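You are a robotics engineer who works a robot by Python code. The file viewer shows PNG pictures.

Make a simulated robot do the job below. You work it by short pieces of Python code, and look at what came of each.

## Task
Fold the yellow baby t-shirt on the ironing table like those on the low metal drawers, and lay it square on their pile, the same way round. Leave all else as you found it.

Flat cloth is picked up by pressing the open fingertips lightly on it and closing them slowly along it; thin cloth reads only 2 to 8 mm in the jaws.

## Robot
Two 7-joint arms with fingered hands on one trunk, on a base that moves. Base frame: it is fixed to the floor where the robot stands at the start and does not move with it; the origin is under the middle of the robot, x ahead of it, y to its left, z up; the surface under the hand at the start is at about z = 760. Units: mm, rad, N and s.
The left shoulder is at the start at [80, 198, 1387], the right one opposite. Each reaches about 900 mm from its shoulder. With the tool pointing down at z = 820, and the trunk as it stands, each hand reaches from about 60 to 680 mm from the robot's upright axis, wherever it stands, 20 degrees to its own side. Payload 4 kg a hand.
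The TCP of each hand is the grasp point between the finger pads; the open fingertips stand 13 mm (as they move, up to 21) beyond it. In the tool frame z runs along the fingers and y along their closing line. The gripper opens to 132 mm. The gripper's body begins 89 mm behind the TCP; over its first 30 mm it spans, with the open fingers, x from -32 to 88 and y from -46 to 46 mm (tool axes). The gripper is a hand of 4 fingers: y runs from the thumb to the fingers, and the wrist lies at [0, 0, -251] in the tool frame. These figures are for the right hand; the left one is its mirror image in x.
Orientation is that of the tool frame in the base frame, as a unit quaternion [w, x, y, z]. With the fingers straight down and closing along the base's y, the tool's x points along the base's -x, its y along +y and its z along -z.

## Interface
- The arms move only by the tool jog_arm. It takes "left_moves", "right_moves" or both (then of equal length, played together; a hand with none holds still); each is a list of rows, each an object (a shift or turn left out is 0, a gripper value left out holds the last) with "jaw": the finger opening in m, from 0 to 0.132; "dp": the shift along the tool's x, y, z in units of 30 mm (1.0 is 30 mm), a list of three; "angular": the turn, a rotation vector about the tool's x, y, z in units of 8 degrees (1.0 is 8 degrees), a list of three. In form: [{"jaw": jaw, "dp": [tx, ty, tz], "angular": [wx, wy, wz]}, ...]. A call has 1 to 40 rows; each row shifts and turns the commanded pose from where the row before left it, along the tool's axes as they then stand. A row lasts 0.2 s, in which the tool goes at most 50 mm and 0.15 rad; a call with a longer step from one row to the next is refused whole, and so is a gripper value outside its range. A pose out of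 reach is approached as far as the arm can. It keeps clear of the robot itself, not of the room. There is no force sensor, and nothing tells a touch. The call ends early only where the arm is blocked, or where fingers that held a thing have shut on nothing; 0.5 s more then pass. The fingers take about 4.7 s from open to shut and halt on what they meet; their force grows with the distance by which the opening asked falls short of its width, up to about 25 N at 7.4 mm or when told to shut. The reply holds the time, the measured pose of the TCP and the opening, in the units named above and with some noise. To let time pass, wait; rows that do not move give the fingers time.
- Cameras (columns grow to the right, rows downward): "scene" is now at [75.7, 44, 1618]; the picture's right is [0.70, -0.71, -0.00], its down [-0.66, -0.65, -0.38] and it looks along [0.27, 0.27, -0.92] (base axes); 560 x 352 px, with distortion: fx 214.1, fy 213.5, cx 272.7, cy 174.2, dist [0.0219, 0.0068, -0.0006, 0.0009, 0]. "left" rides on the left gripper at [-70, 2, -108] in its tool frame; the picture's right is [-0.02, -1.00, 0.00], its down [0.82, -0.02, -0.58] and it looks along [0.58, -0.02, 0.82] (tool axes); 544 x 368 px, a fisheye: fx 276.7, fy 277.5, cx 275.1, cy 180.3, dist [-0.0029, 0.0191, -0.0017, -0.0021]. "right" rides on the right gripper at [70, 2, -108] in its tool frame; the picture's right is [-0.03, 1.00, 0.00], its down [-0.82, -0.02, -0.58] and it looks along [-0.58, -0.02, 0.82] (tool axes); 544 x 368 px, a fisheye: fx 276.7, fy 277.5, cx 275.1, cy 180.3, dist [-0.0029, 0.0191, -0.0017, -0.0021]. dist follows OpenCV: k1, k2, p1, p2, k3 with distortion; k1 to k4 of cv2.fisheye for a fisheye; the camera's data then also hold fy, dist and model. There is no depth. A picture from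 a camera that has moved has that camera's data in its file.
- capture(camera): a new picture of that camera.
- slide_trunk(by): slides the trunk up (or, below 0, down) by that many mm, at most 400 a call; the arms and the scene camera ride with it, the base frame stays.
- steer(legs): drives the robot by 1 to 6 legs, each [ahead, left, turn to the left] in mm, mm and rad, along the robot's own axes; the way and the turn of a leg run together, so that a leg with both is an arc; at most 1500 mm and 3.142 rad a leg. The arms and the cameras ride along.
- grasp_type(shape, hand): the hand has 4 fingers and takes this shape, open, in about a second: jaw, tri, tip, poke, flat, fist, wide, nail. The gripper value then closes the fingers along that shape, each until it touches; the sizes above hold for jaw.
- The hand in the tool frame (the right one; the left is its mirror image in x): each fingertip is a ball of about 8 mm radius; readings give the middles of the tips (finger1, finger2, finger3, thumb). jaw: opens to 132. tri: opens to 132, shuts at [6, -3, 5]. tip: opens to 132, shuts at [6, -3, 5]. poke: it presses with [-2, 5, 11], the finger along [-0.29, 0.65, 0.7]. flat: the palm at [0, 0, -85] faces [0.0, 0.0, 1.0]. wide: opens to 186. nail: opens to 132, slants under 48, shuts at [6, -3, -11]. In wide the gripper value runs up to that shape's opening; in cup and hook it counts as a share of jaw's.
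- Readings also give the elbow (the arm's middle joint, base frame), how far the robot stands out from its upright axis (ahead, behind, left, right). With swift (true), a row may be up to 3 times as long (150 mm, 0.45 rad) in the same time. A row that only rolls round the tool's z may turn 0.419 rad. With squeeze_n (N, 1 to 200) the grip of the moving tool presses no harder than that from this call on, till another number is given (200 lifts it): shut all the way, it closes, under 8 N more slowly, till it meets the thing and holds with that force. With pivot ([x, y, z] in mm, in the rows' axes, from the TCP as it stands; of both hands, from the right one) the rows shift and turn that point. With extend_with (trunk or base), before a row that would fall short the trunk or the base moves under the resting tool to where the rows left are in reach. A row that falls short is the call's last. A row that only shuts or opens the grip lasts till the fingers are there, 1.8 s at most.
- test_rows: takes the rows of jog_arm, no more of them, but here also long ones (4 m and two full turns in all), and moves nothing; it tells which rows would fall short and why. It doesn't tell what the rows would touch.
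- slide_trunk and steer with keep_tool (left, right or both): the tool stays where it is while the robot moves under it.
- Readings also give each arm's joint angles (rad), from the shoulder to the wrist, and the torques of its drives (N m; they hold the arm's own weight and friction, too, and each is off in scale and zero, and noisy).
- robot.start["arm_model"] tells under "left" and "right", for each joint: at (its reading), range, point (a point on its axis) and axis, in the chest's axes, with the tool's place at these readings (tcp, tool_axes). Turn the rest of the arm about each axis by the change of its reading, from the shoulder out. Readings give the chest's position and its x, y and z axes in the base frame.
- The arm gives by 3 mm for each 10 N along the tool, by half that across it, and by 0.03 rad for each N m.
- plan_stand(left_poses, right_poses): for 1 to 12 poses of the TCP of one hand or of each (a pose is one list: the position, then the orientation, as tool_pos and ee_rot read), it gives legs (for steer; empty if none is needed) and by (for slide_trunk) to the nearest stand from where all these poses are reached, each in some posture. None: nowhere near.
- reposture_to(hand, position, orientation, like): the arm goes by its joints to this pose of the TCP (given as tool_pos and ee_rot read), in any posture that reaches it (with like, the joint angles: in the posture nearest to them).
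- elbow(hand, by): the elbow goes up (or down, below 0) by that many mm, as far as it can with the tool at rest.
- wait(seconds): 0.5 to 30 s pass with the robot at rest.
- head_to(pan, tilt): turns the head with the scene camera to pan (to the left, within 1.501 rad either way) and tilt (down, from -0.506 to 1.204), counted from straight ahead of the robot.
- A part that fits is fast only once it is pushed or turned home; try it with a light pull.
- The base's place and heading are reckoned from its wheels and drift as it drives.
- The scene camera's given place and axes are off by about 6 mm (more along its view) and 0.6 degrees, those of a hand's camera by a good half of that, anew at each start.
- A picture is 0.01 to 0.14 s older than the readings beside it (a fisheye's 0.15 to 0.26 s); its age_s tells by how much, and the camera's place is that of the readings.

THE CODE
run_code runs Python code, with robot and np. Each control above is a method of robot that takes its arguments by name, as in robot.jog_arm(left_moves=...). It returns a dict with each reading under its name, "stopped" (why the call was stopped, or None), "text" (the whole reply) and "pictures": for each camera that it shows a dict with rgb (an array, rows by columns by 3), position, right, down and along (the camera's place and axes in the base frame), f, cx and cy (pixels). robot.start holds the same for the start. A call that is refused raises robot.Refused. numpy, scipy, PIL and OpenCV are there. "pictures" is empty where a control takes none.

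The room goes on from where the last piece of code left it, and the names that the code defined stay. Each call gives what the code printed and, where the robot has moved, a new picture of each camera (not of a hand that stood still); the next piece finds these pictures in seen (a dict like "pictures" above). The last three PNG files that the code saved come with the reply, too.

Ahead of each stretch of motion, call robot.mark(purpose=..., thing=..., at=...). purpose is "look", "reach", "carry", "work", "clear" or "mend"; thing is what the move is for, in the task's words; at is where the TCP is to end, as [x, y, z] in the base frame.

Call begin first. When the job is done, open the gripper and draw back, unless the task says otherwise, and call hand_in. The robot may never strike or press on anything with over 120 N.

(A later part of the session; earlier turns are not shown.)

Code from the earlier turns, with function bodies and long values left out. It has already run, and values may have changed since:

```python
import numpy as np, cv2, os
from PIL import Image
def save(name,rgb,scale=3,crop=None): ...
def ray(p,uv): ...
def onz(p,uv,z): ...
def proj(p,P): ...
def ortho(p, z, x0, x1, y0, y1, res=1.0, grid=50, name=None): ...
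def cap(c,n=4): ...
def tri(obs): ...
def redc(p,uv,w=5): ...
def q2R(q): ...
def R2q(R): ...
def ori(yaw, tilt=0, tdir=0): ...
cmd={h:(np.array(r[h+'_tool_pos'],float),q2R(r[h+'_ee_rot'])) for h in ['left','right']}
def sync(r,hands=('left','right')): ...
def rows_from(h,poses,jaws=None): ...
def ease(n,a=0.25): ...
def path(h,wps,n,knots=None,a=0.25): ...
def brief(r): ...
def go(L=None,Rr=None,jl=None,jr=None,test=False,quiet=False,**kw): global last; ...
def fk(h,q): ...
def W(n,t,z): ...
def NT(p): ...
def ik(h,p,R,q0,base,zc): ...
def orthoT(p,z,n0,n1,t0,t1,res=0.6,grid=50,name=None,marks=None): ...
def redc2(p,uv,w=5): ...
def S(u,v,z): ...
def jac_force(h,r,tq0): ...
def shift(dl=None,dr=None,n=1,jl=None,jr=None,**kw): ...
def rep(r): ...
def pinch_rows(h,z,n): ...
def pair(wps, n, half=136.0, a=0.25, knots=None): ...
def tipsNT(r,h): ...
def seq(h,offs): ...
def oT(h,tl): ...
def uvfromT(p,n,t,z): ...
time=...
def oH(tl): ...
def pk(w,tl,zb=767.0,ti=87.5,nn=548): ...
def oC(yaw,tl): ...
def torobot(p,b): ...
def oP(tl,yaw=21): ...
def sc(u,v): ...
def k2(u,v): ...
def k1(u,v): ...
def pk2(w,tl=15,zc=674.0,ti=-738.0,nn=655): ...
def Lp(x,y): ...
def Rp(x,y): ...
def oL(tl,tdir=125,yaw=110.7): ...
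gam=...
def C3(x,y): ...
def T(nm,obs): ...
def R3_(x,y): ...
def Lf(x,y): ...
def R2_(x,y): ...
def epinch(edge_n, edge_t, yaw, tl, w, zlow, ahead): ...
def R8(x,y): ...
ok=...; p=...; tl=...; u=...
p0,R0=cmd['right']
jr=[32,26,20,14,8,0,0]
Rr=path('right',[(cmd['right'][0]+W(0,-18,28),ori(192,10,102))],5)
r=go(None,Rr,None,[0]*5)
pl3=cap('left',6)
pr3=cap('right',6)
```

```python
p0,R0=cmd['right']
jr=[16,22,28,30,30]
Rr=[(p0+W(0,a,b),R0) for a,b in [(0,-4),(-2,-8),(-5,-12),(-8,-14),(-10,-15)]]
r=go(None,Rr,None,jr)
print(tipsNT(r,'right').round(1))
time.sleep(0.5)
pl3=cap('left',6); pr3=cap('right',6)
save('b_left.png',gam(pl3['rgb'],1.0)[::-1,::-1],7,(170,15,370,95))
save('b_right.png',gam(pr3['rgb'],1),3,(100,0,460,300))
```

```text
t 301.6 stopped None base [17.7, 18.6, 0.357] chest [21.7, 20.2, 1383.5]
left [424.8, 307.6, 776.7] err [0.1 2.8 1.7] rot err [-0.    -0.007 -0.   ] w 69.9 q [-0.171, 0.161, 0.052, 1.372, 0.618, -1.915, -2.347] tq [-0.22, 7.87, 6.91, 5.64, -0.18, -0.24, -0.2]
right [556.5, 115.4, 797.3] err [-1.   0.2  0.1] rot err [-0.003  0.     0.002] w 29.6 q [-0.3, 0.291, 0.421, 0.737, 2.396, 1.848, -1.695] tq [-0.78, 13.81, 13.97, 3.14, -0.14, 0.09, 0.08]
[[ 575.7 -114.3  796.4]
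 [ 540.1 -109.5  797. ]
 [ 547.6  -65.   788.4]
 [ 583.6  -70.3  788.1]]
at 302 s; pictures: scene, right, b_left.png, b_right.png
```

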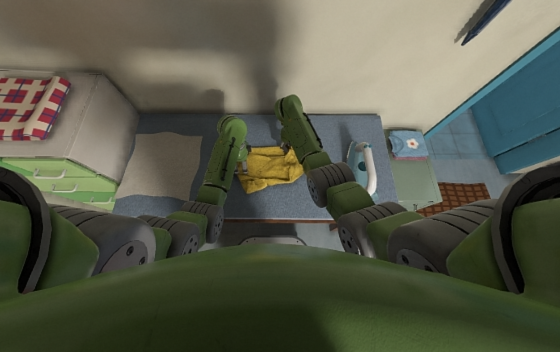

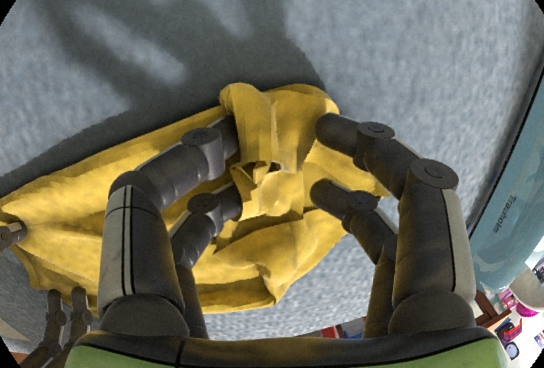

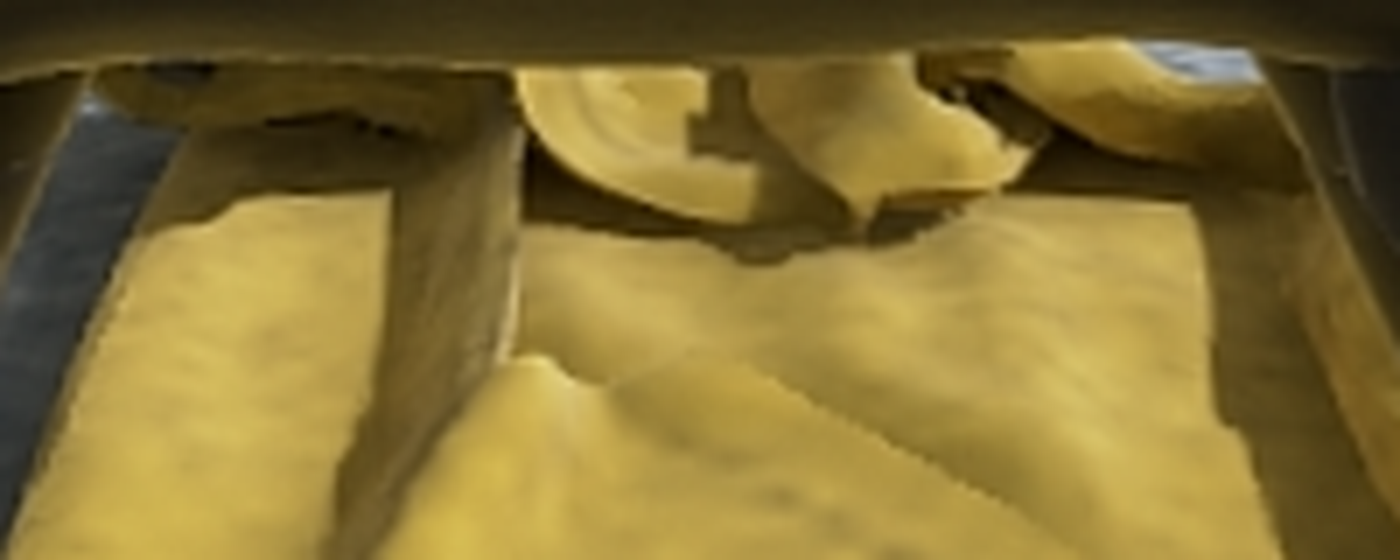

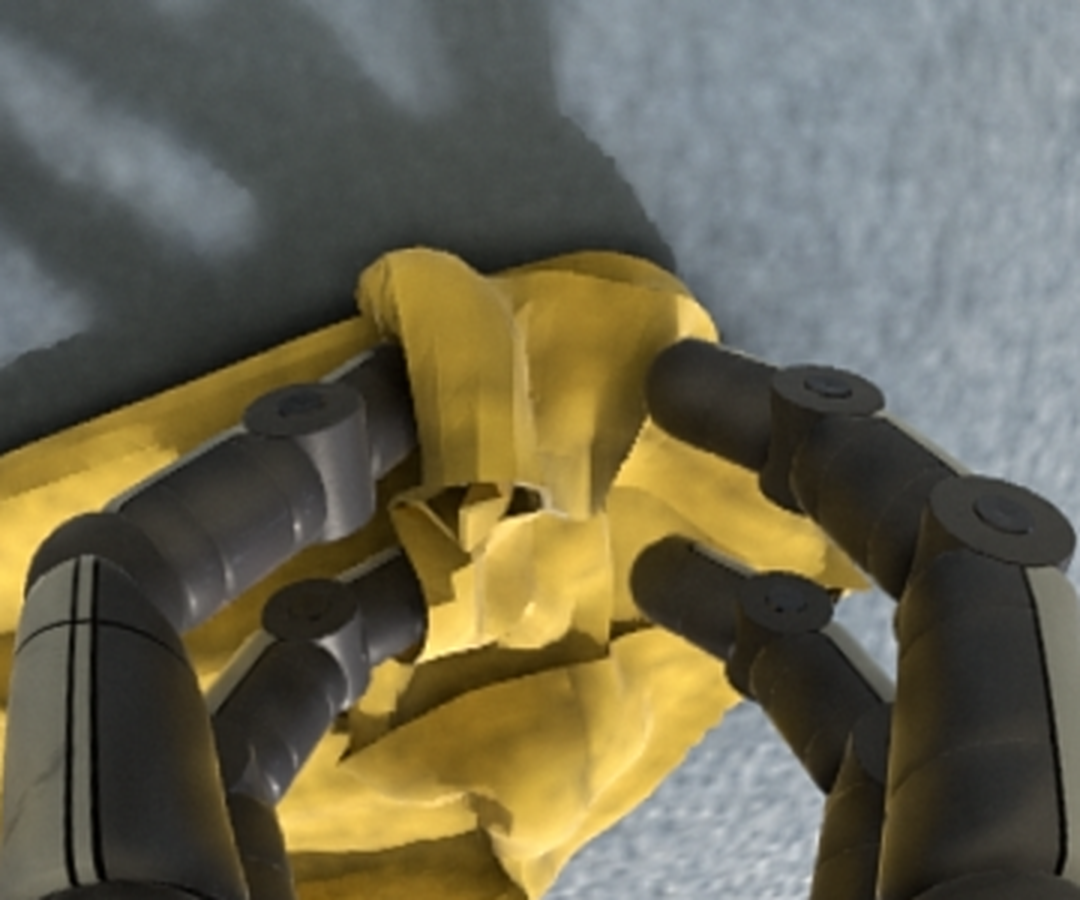

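```python
robot.mark(purpose="mend",thing="yellow baby t-shirt",at=[float(x) for x in W(556,-215,786)])
Rr=path('right',[(W(560,-115,790),ori(195,13,105)),(W(558,-165,787),ori(198,15,108)),(W(556,-215,785),ori(198,15,108))],18)
t=go(None,Rr,None,[30]*18,test=True)
if 'every row is in reach' in t['text']:
    r=go(None,Rr,None,[30]*18)
    print(tipsNT(r,'right').round(1))
    time.sleep(0.4)
    pl3=cap('left',6); pr3=cap('right',6); ps=cap('scene',8)
    save('b_left.png',gam(pl3['rgb'],1.0)[::-1,::-1],7,(170,15,370,95))
    save('b_right.png',gam(pr3['rgb'],1),2)
    save('b_scene.png',gam(ps['rgb']),6,(200,100,380,220))
```

```text
right_moves 18 max step 9.1 max turn 0.024
every row is in reach
right fingertips at the last pose, as now bent (base frame): [[620.0, -21.0, 787.0], [586.0, -32.0, 787.0], [572.0, 10.0, 775.0], [607.0, 21.0, 775.0]]
t 305.5 stopped None base [17.7, 18.6, 0.357] chest [21.7, 19.8, 1383.5]
left [424.8, 307.5, 776.7] err [0.1 2.7 1.7] rot err [-0.    -0.007  0.001] w 69.9 q [-0.171, 0.161, 0.052, 1.372, 0.618, -1.915, -2.347] tq [-0.3, 8.11, 6.94, 5.65, -0.1, -0.22, -0.2]
right [595.8, -4.6, 785.6] err [-0.3 -0.   0.6] rot err [-0.004  0.    -0.   ] w 29.6 q [-0.086, 0.162, 0.483, 0.792, 2.325, 1.78, -1.963] tq [-0.75, 12.42, 13.56, 4.04, -0.23, 0.06, 0.02]
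[[ 572.6 -238.9  786.7]
 [ 536.7 -237.7  787.4]
 [ 539.5 -193.5  774.8]
 [ 575.9 -195.2  774.6]]
at 306 s; pictures: scene, right, b_left.png, b_right.png, b_scene.png
```

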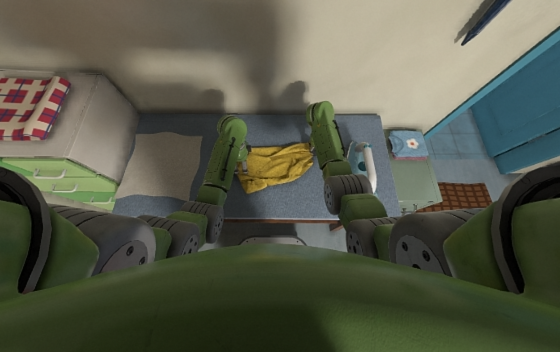

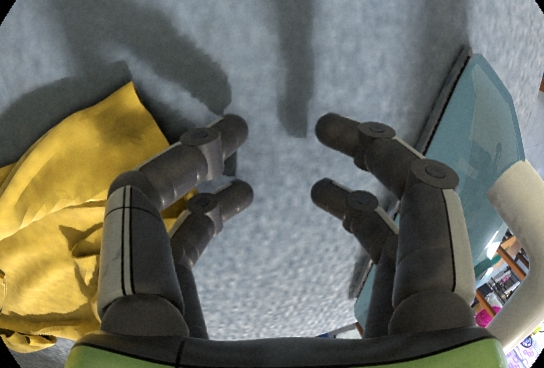

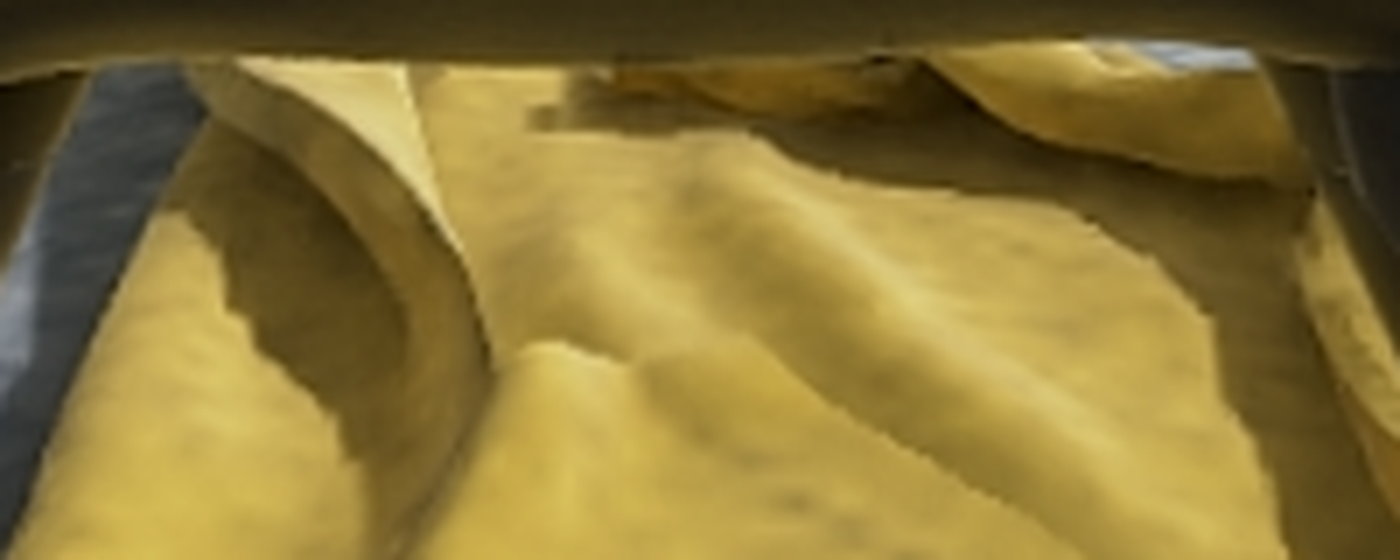

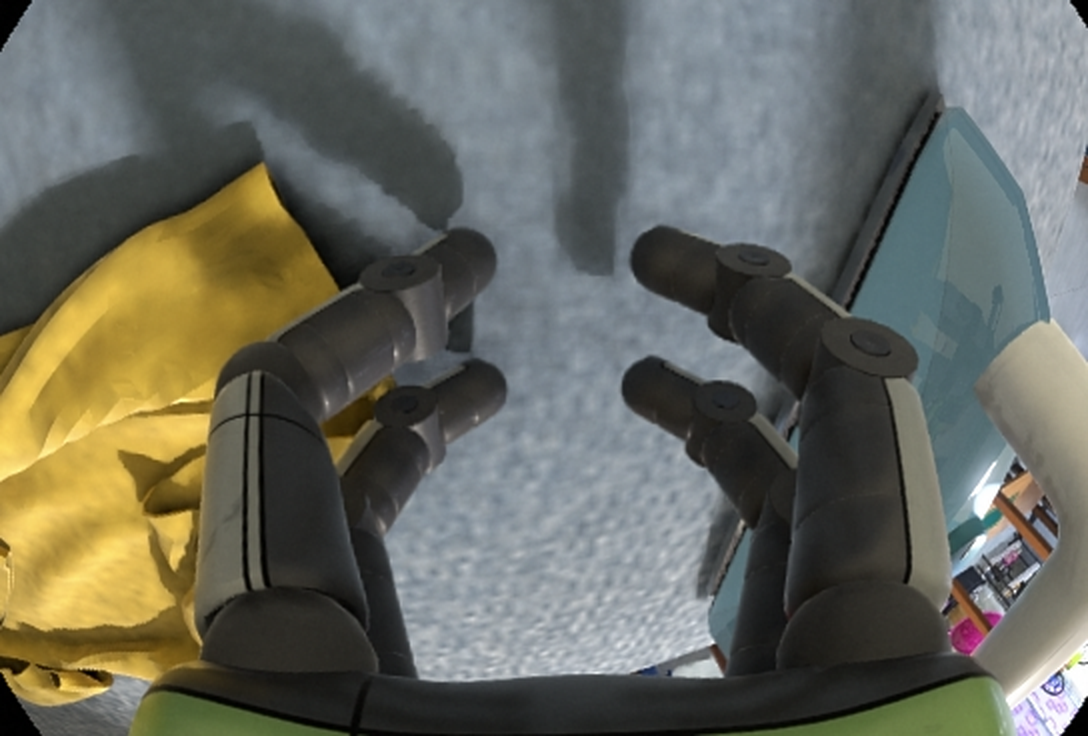

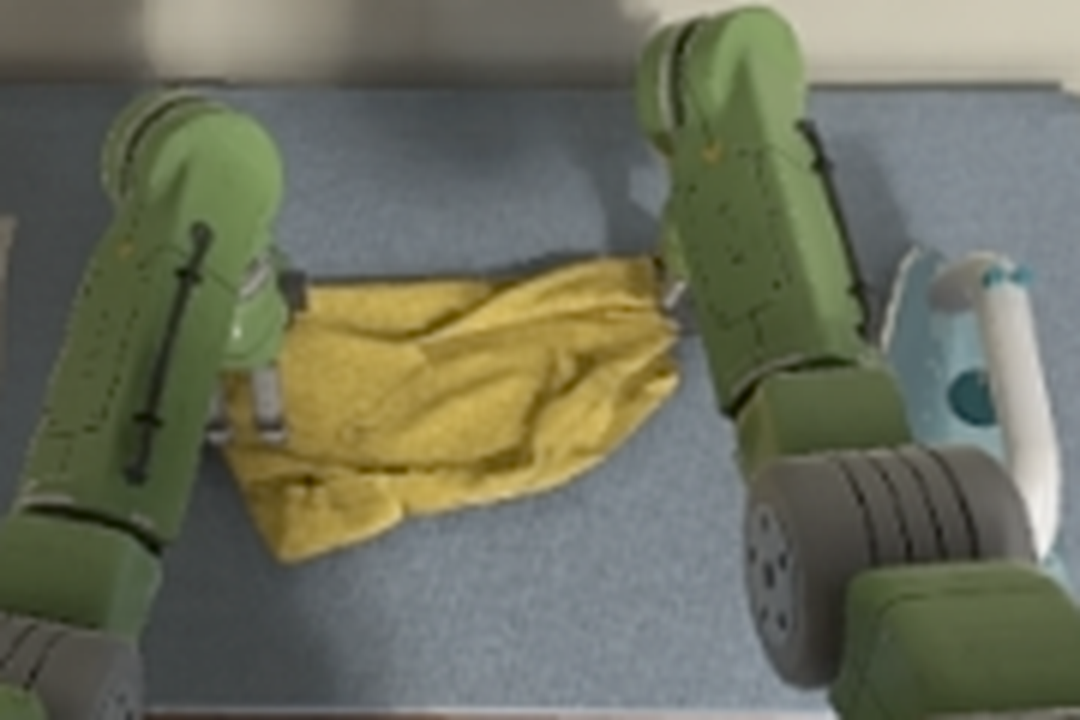

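```python
robot.mark(purpose="mend",thing="yellow baby t-shirt",at=[float(x) for x in W(510,-110,890)])
Rr=path('right',[(W(550,-205,830),ori(198,10,108)),(W(510,-110,890),oH(3))],12)
t=go(None,Rr,None,list(np.linspace(30,50,12)),test=True)
if 'every row is in reach' in t['text']:
    r=go(None,Rr,None,list(np.linspace(30,50,12)))
    time.sleep(0.4)
    pl3=cap('left',6); pr3=cap('right',8); ps=cap('scene',8)
    save('b_right.png',gam(pr3['rgb'],1.1),4,(110,0,410,240))
    _=orthoT(pr3,772,350,630,-220,100,res=0.3,grid=20,name='b_or.png')
    save('b_scene.png',gam(ps['rgb']),6,(200,100,380,220))
```

```text
right_moves 12 max step 20.0 max turn 0.032
every row is in reach
right fingertips at the last pose, as now bent (base frame): [[540.0, 61.0, 887.0], [505.0, 50.0, 887.0], [491.0, 94.0, 884.0], [527.0, 105.0, 884.0]]
t 308.4 stopped None base [17.7, 18.6, 0.357] chest [21.3, 19.8, 1383.5]
left [424.8, 307.6, 776.7] err [0.1 2.8 1.7] rot err [ 0.002 -0.008 -0.   ] w 69.9 q [-0.171, 0.161, 0.052, 1.37, 0.618, -1.915, -2.347] tq [-0.28, 7.89, 6.86, 5.69, -0.1, -0.27, -0.2]
right [515.6, 77.6, 890.6] err [-0.4  0.2  0.6] rot err [-0.004 -0.001  0.006] w 49.6 q [-0.225, -0.164, 0.867, 1.08, 2.272, 2.255, -2.122] tq [-0.94, 10.26, 13.88, 3.83, 0.07, 0.11, 0.07]
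at 308 s; pictures: scene, right, b_right.png, b_or.png, b_scene.png
```

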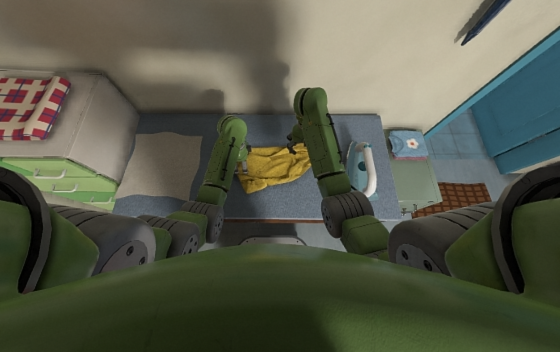

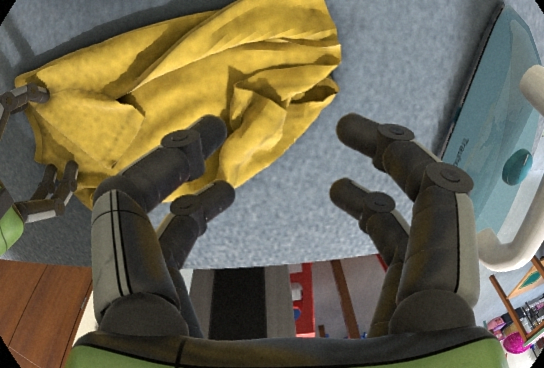

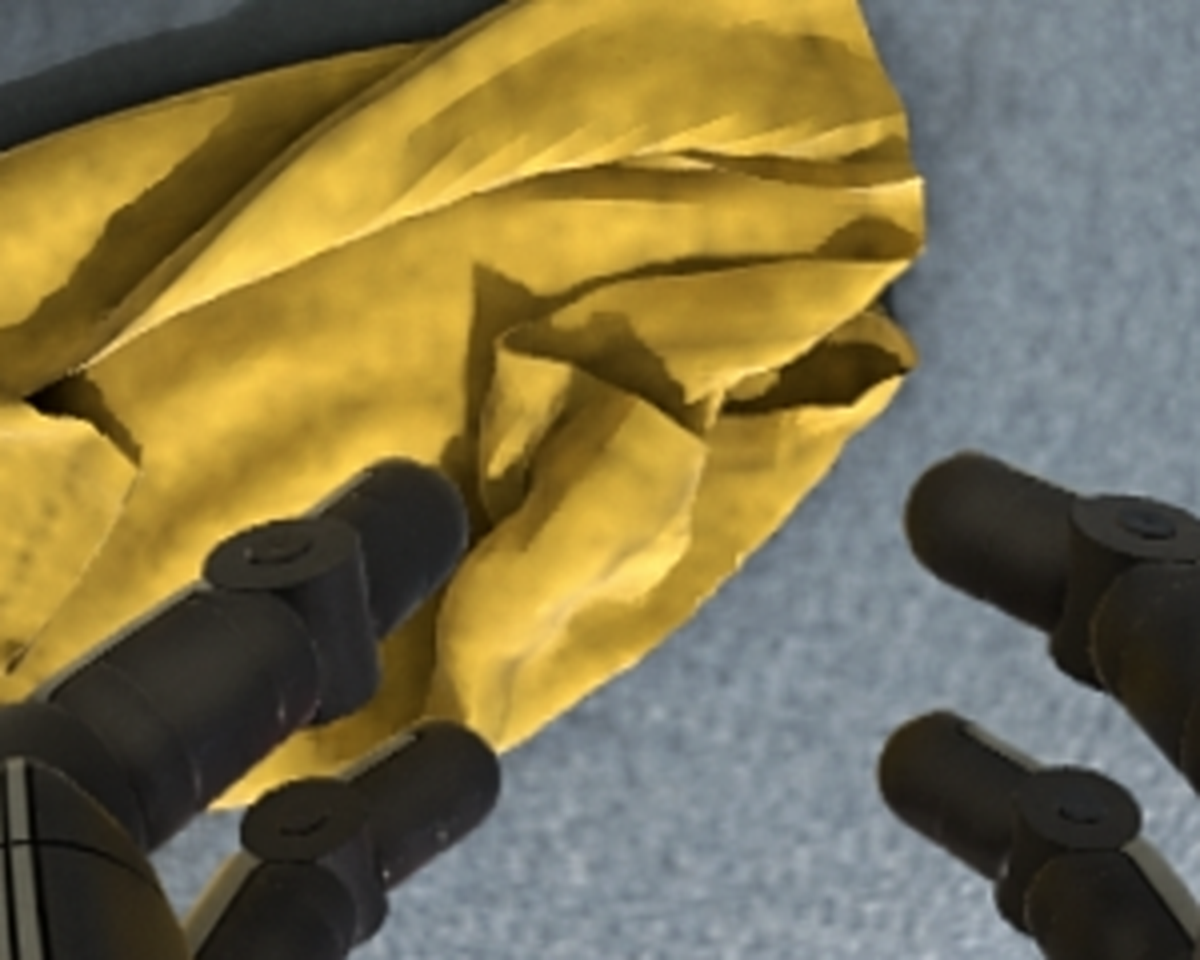

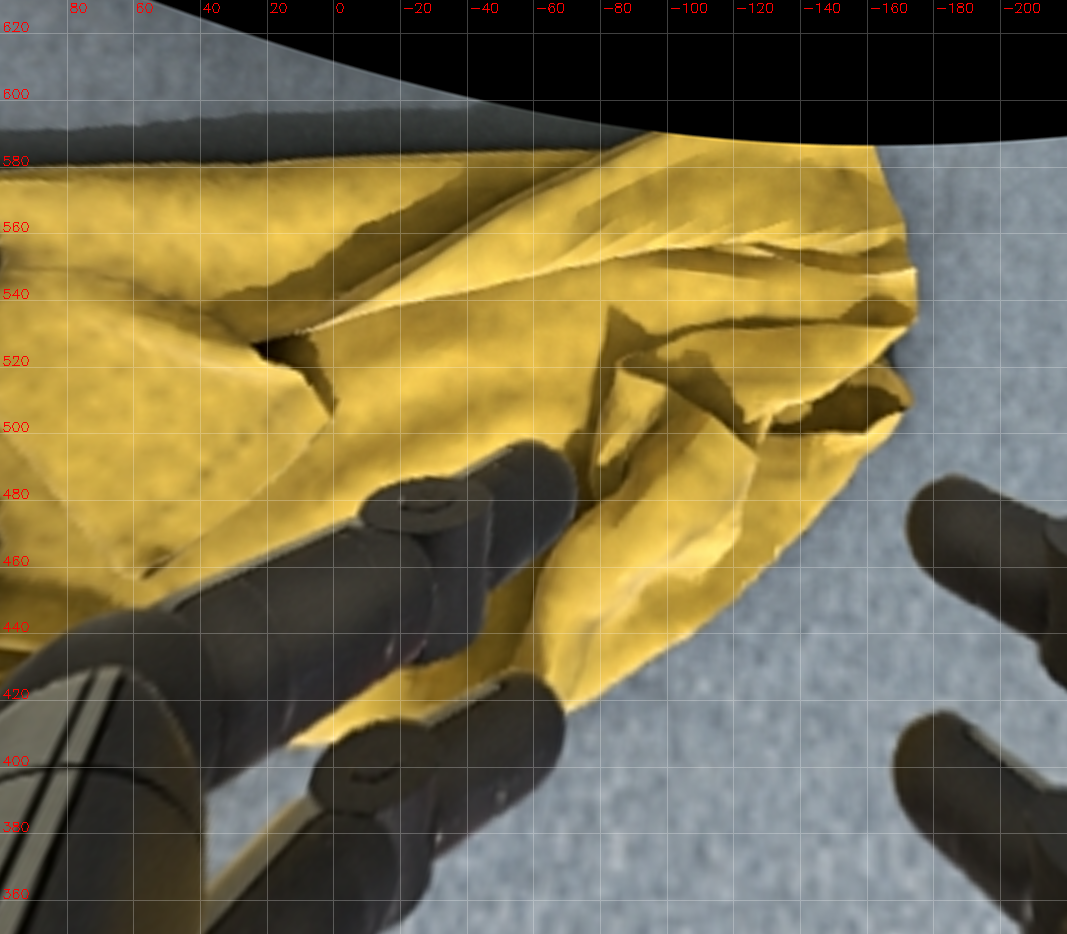

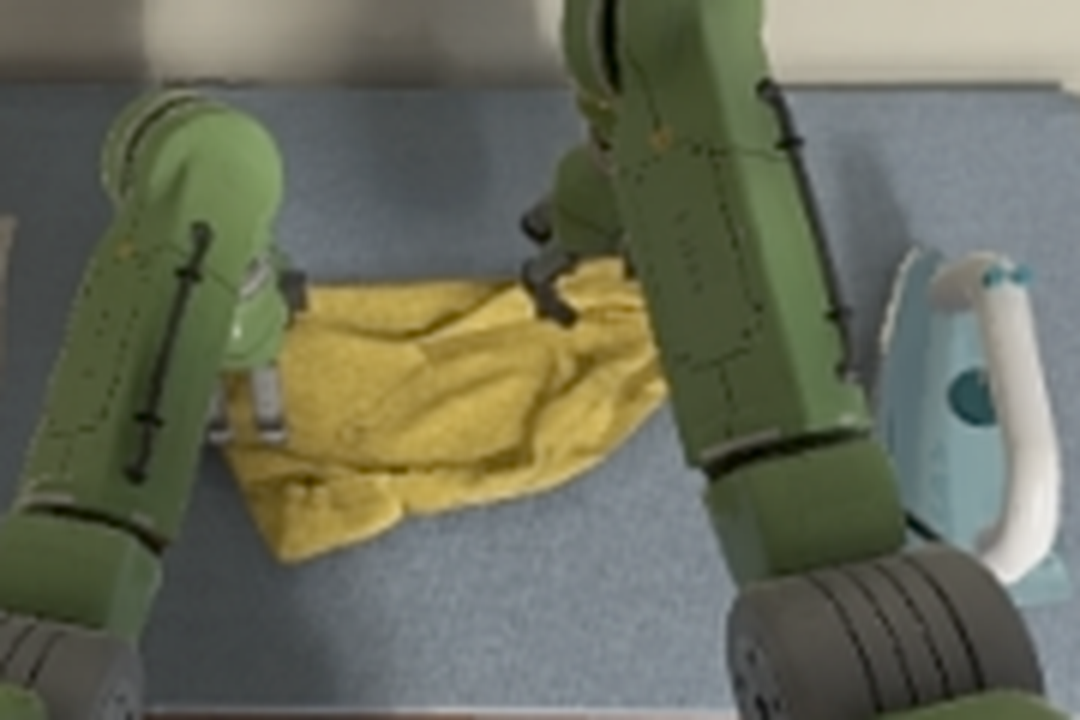

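```python
def R4(x,y): return (110+x/4,y/4)
im=gam(pl3['rgb'],1.1).astype(np.uint8)
big=cv2.resize(im[300:368,170:400],None,fx=6,fy=6,interpolation=cv2.INTER_CUBIC)
for uv,col in [(R4(497,342),(255,0,0)),(R4(705,440),(0,0,255)),(R4(488,480),(255,0,255))]:
    for z in [765,775,785,795]:
        P=onz(pr3,uv,z); q=np.ravel(proj(pl3,np.atleast_2d(P)))
        c=(int((q[0]-170+0.5)*6),int((q[1]-300+0.5)*6)); cv2.circle(big,c,4,col,1); cv2.putText(big,str(z),(c[0]+5,c[1]),0,0.35,col,1)
        print(z,NT(P).round(0),end=' ')
    print()
Image.fromarray(big).save('b_left.png')
```

```text
765 [[519. -85.]] 775 [[521. -86.]] 785 [[524. -87.]] 795 [[527. -88.]] 
765 [[ 491. -128.]] 775 [[ 495. -127.]] 785 [[ 499. -126.]] 795 [[ 503. -126.]] 
765 [[487. -78.]] 775 [[491. -80.]] 785 [[495. -81.]] 795 [[499. -83.]]
at 308 s; pictures: b_left.png
```

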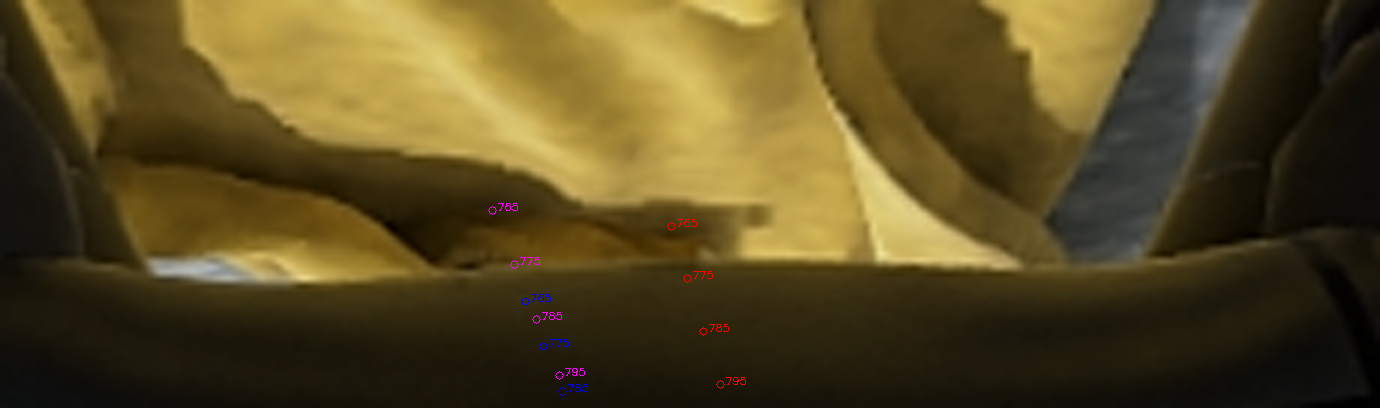

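```python
p,R,u,y=epinch(500,-84,200,4,50,780,15)
robot.mark(purpose="mend",thing="yellow baby t-shirt",at=[float(x) for x in p])
Rr=path('right',[(p+np.array([0,0,40]),R),(p,R)],11)
t=go(None,Rr,None,[50]*11,test=True)
if 'every row is in reach' in t['text']:
    r=go(None,Rr,None,[50]*11)
    print(tipsNT(r,'right').round(1))
    time.sleep(0.4)
    pr4=cap('right',6)
    save('b_right.png',gam(pr4['rgb'],1),3,(100,0,460,300))
```

```text
right_moves 11 max step 12.2 max turn 0.009
every row is in reach
right fingertips at the last pose, as now bent (base frame): [[531.0, 57.0, 785.0], [498.0, 44.0, 785.0], [475.0, 106.0, 779.0], [510.0, 119.0, 780.0]]
t 310.9 stopped None base [17.7, 18.6, 0.357] chest [21.6, 20.0, 1383.5]
left [424.7, 307.6, 776.4] err [0.  2.8 1.4] rot err [ 0.001 -0.006  0.001] w 69.9 q [-0.171, 0.162, 0.051, 1.368, 0.618, -1.916, -2.347] tq [-0.38, 8.16, 7.03, 5.74, -0.04, -0.35, -0.15]
right [503.6, 81.8, 787.8] err [0.2 0.2 0.5] rot err [0.003 0.001 0.001] w 49.6 q [-0.258, -0.065, 0.586, 1.007, 2.477, 1.876, -1.901] tq [-0.64, 9.17, 13.27, 3.44, -0.01, 0.1, 0.12]
[[ 518.  -134.7  785.7]
 [ 481.7 -134.7  784.2]
 [ 482.4  -68.9  780. ]
 [ 519.2  -68.7  781.2]]
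at 311 s; pictures: scene, right, b_right.png
```

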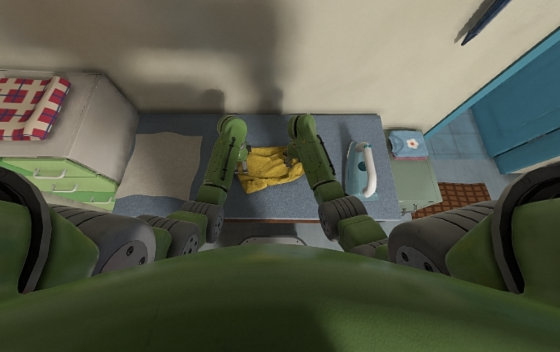

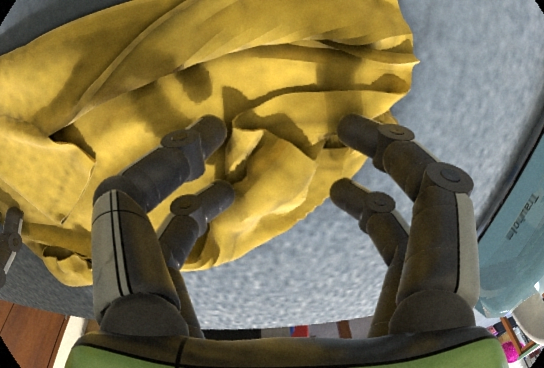

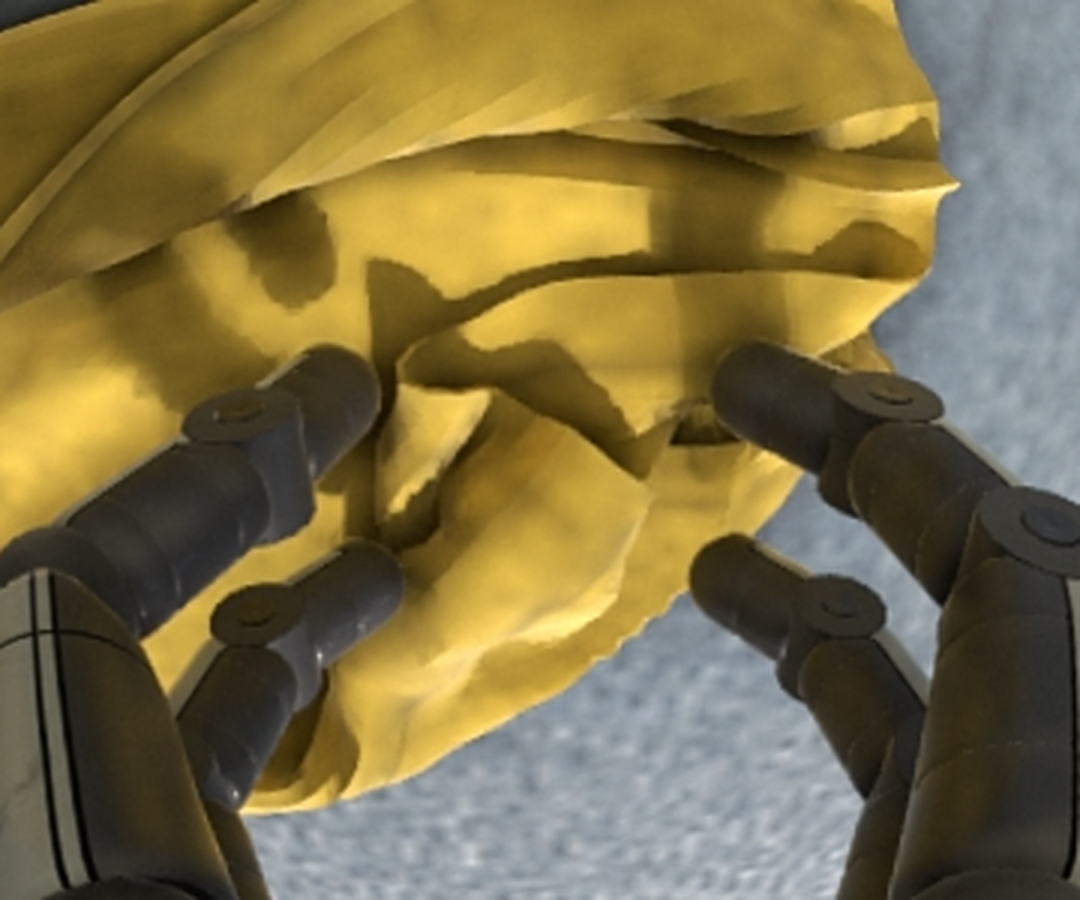

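```python
T('tip',[(pr3,R4(497,345)),(pr4,C3(400,380))])
T('ridge corner',[(pr3,R4(705,440)),(pr4,C3(650,485))])
T('kink',[(pr3,R4(572,368)),(pr4,C3(492,393))])
T('hem pt',[(pr3,R4(690,403)),(pr4,C3(635,435))])
T('lower',[(pr3,R4(688,548)),(pr4,C3(617,600))])
p0,R0=cmd['right']
jr=[44,38,32,26,20,14,8,0,0]
Rr=[(p0+W(-a,0,dz),R0) for a,dz in zip([1,2,3,4,4,4,4,4,4],[0,-0.5,-1,-1,-1,-1,-1,-1,-1])]
r=go(None,Rr,None,jr)
time.sleep(0.4)
pr5=cap('right',4); save('b_right0.png',gam(pr5['rgb'],1),3,(100,0,460,300))
print(r['right_fingertips'])
Rr=path('right',[(cmd['right'][0]+W(-18,-12,30),R0)],5)
r=go(None,Rr,None,[0]*5)
time.sleep(0.3)
pl3=cap('left',6); pr5=cap('right',6)
save('b_left.png',gam(pl3['rgb'],1.0)[::-1,::-1],7,(170,15,370,95))
save('b_right.png',gam(pr5['rgb'],1),2)
```

```text
tip [524. -87.] 788 [0.1, 0.1]
ridge corner [ 493. -127.] 770 [0.2, 0.2]
kink [ 512. -100.] 767 [0.2, 0.2]
hem pt [ 500. -125.] 765 [0.1, 0.1]
lower [ 467. -122.] 771 [0.2, 0.2]
t 313.6 stopped None base [17.7, 18.6, 0.357] chest [21.3, 19.9, 1383.5]
left [424.7, 307.6, 776.7] err [0.  2.8 1.7] rot err [-0.    -0.007  0.001] w 69.9 q [-0.171, 0.161, 0.052, 1.37, 0.618, -1.915, -2.347] tq [-0.26, 7.96, 6.98, 5.76, -0.11, -0.24, -0.2]
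right [499.6, 80.0, 786.7] err [-0.1 -0.2  0.4] rot err [0.003 0.001 0.001] w 11.5 q [-0.26, -0.08, 0.59, 1.021, 2.477, 1.874, -1.897] tq [-0.29, 9.17, 13.38, 3.75, -0.05, 0.17, 0.12]
[[17.9, 2.9, 0.4], [-18.3, 7.6, 2.9], [-19.0, -8.3, 1.9], [19.0, -6.1, 2.3]]
t 315.1 stopped None base [17.7, 18.6, 0.357] chest [21.1, 19.7, 1383.5]
left [424.6, 307.6, 776.7] err [-0.1  2.8  1.7] rot err [-0.    -0.007  0.001] w 69.9 q [-0.171, 0.162, 0.051, 1.368, 0.618, -1.915, -2.347] tq [-0.26, 7.45, 7.01, 6.03, -0.14, -0.17, -0.24]
right [487.1, 62.8, 816.9] err [0.  0.2 0.6] rot err [ 0.003 -0.001 -0.001] w 11.1 q [-0.241, -0.209, 0.705, 1.129, 2.41, 2.005, -1.99] tq [-0.97, 8.54, 12.88, 3.84, -0.05, 0.21, 0.02]
at 315 s; pictures: scene, right, b_right0.png, b_left.png, b_right.png
```

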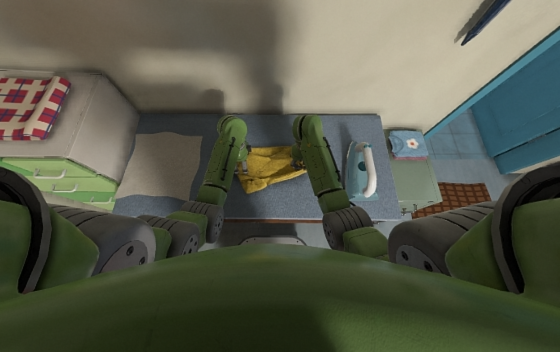

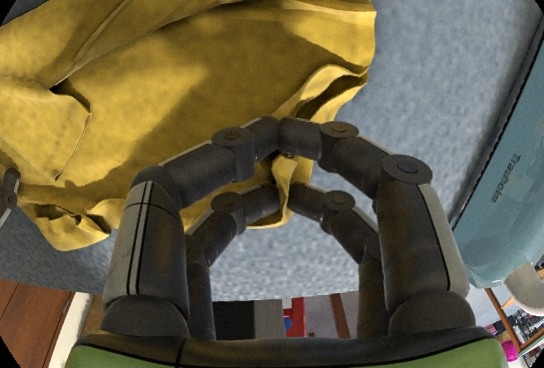

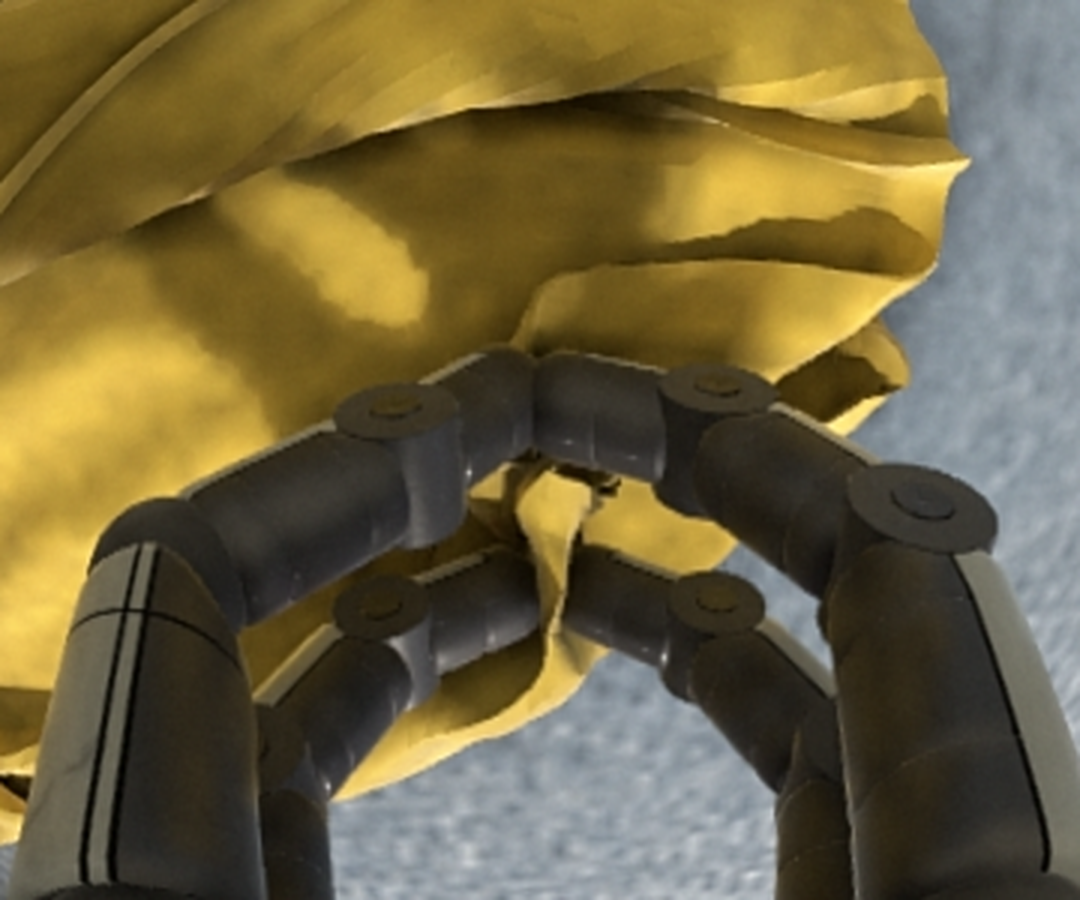

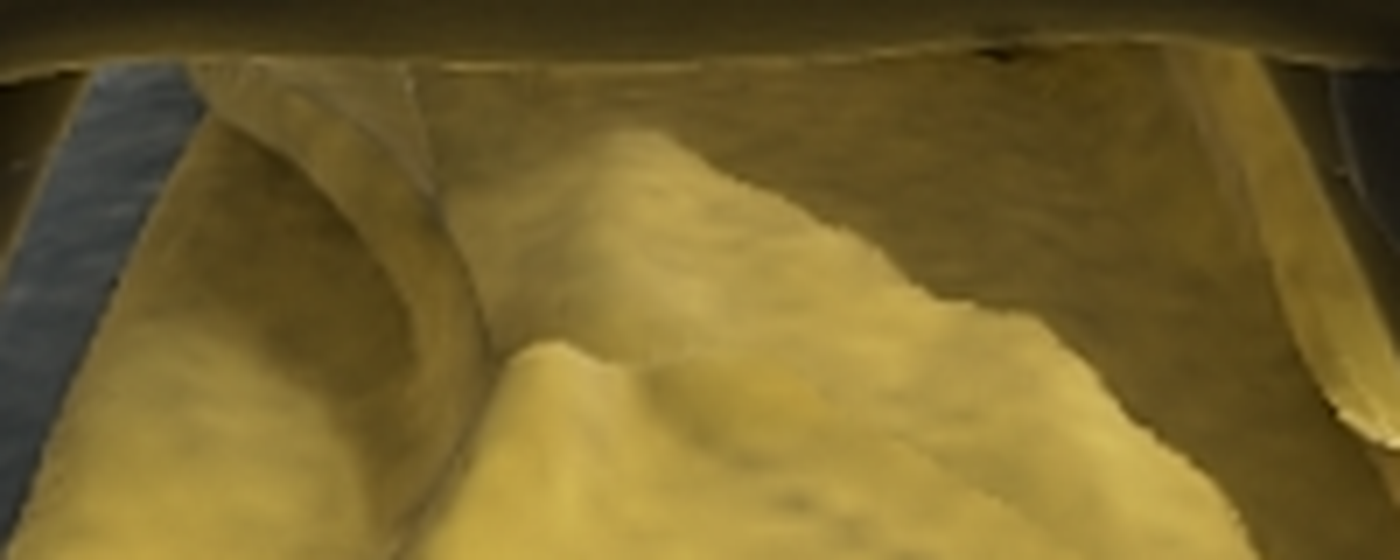

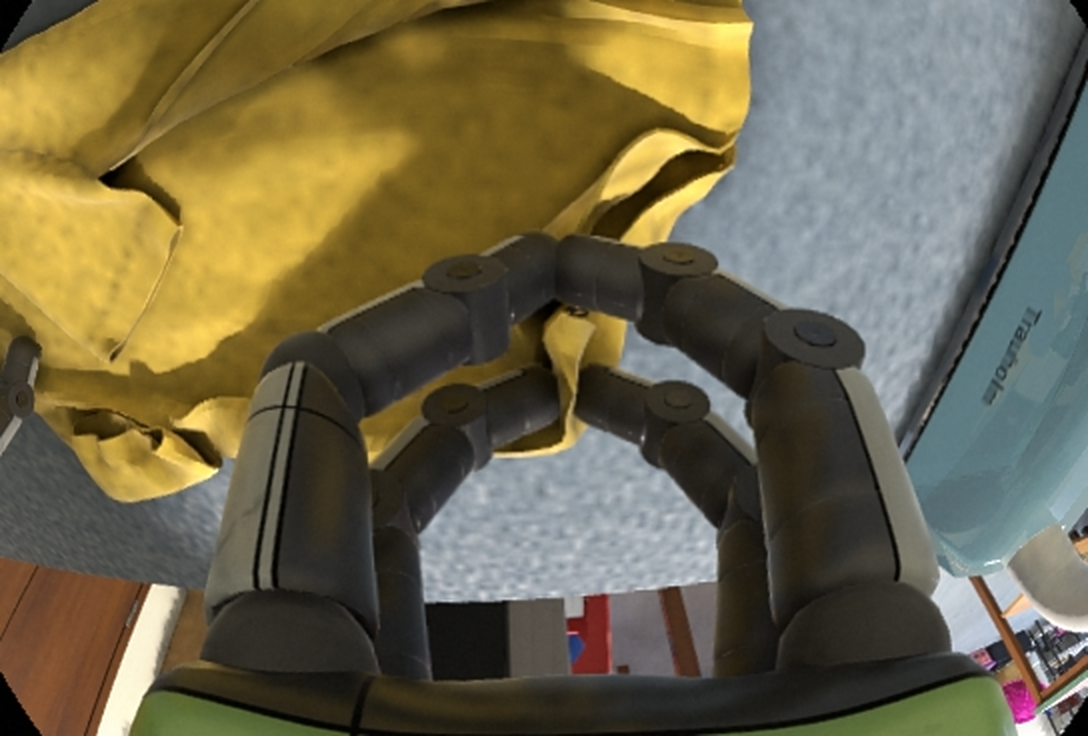

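```python
robot.mark(purpose="mend",thing="yellow baby t-shirt",at=[float(x) for x in W(400,-160,795)])
Rr=path('right',[(W(440,-140,822),ori(192,0,0)),(W(402,-158,797),ori(185,0,0))],12)
t=go(None,Rr,None,[0]*12,test=True)
if 'every row is in reach' in t['text']:
    r=go(None,Rr,None,[0]*12)
    time.sleep(0.4)
    pl3=cap('left',6); pr3=cap('right',6); ps=cap('scene',8)
    save('b_left.png',gam(pl3['rgb'],1.0)[::-1,::-1],4,(110,0,430,200))
    save('b_right.png',gam(pr3['rgb'],1),2)
    save('b_scene.png',gam(ps['rgb']),6,(200,100,380,220))
```

```text
right_moves 12 max step 10.7 max turn 0.034
every row is in reach
right fingertips at the last pose, as now bent (base frame): [[450.0, -7.0, 797.0], [415.0, -15.0, 794.0], [413.0, 1.0, 795.0], [450.0, 2.0, 795.0]]
t 318.2 stopped None base [17.7, 18.6, 0.357] chest [20.8, 19.6, 1383.5]
left [424.7, 307.5, 776.7] err [0.  2.7 1.7] rot err [ 0.   -0.01 -0.  ] w 69.9 q [-0.171, 0.162, 0.051, 1.368, 0.618, -1.913, -2.349] tq [-0.16, 7.85, 7.07, 5.97, -0.16, -0.27, -0.19]
right [432.1, -6.2, 797.1] err [ 0.2 -0.5  0.1] rot err [-0.002  0.002  0.003] w 11.1 q [-0.098, -0.485, 0.7, 1.375, 2.51, 1.943, -1.836] tq [-0.95, 2.57, 11.57, 3.97, -0.25, 0.3, 0.07]
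at 318 s; pictures: scene, right, b_left.png, b_right.png, b_scene.png
```

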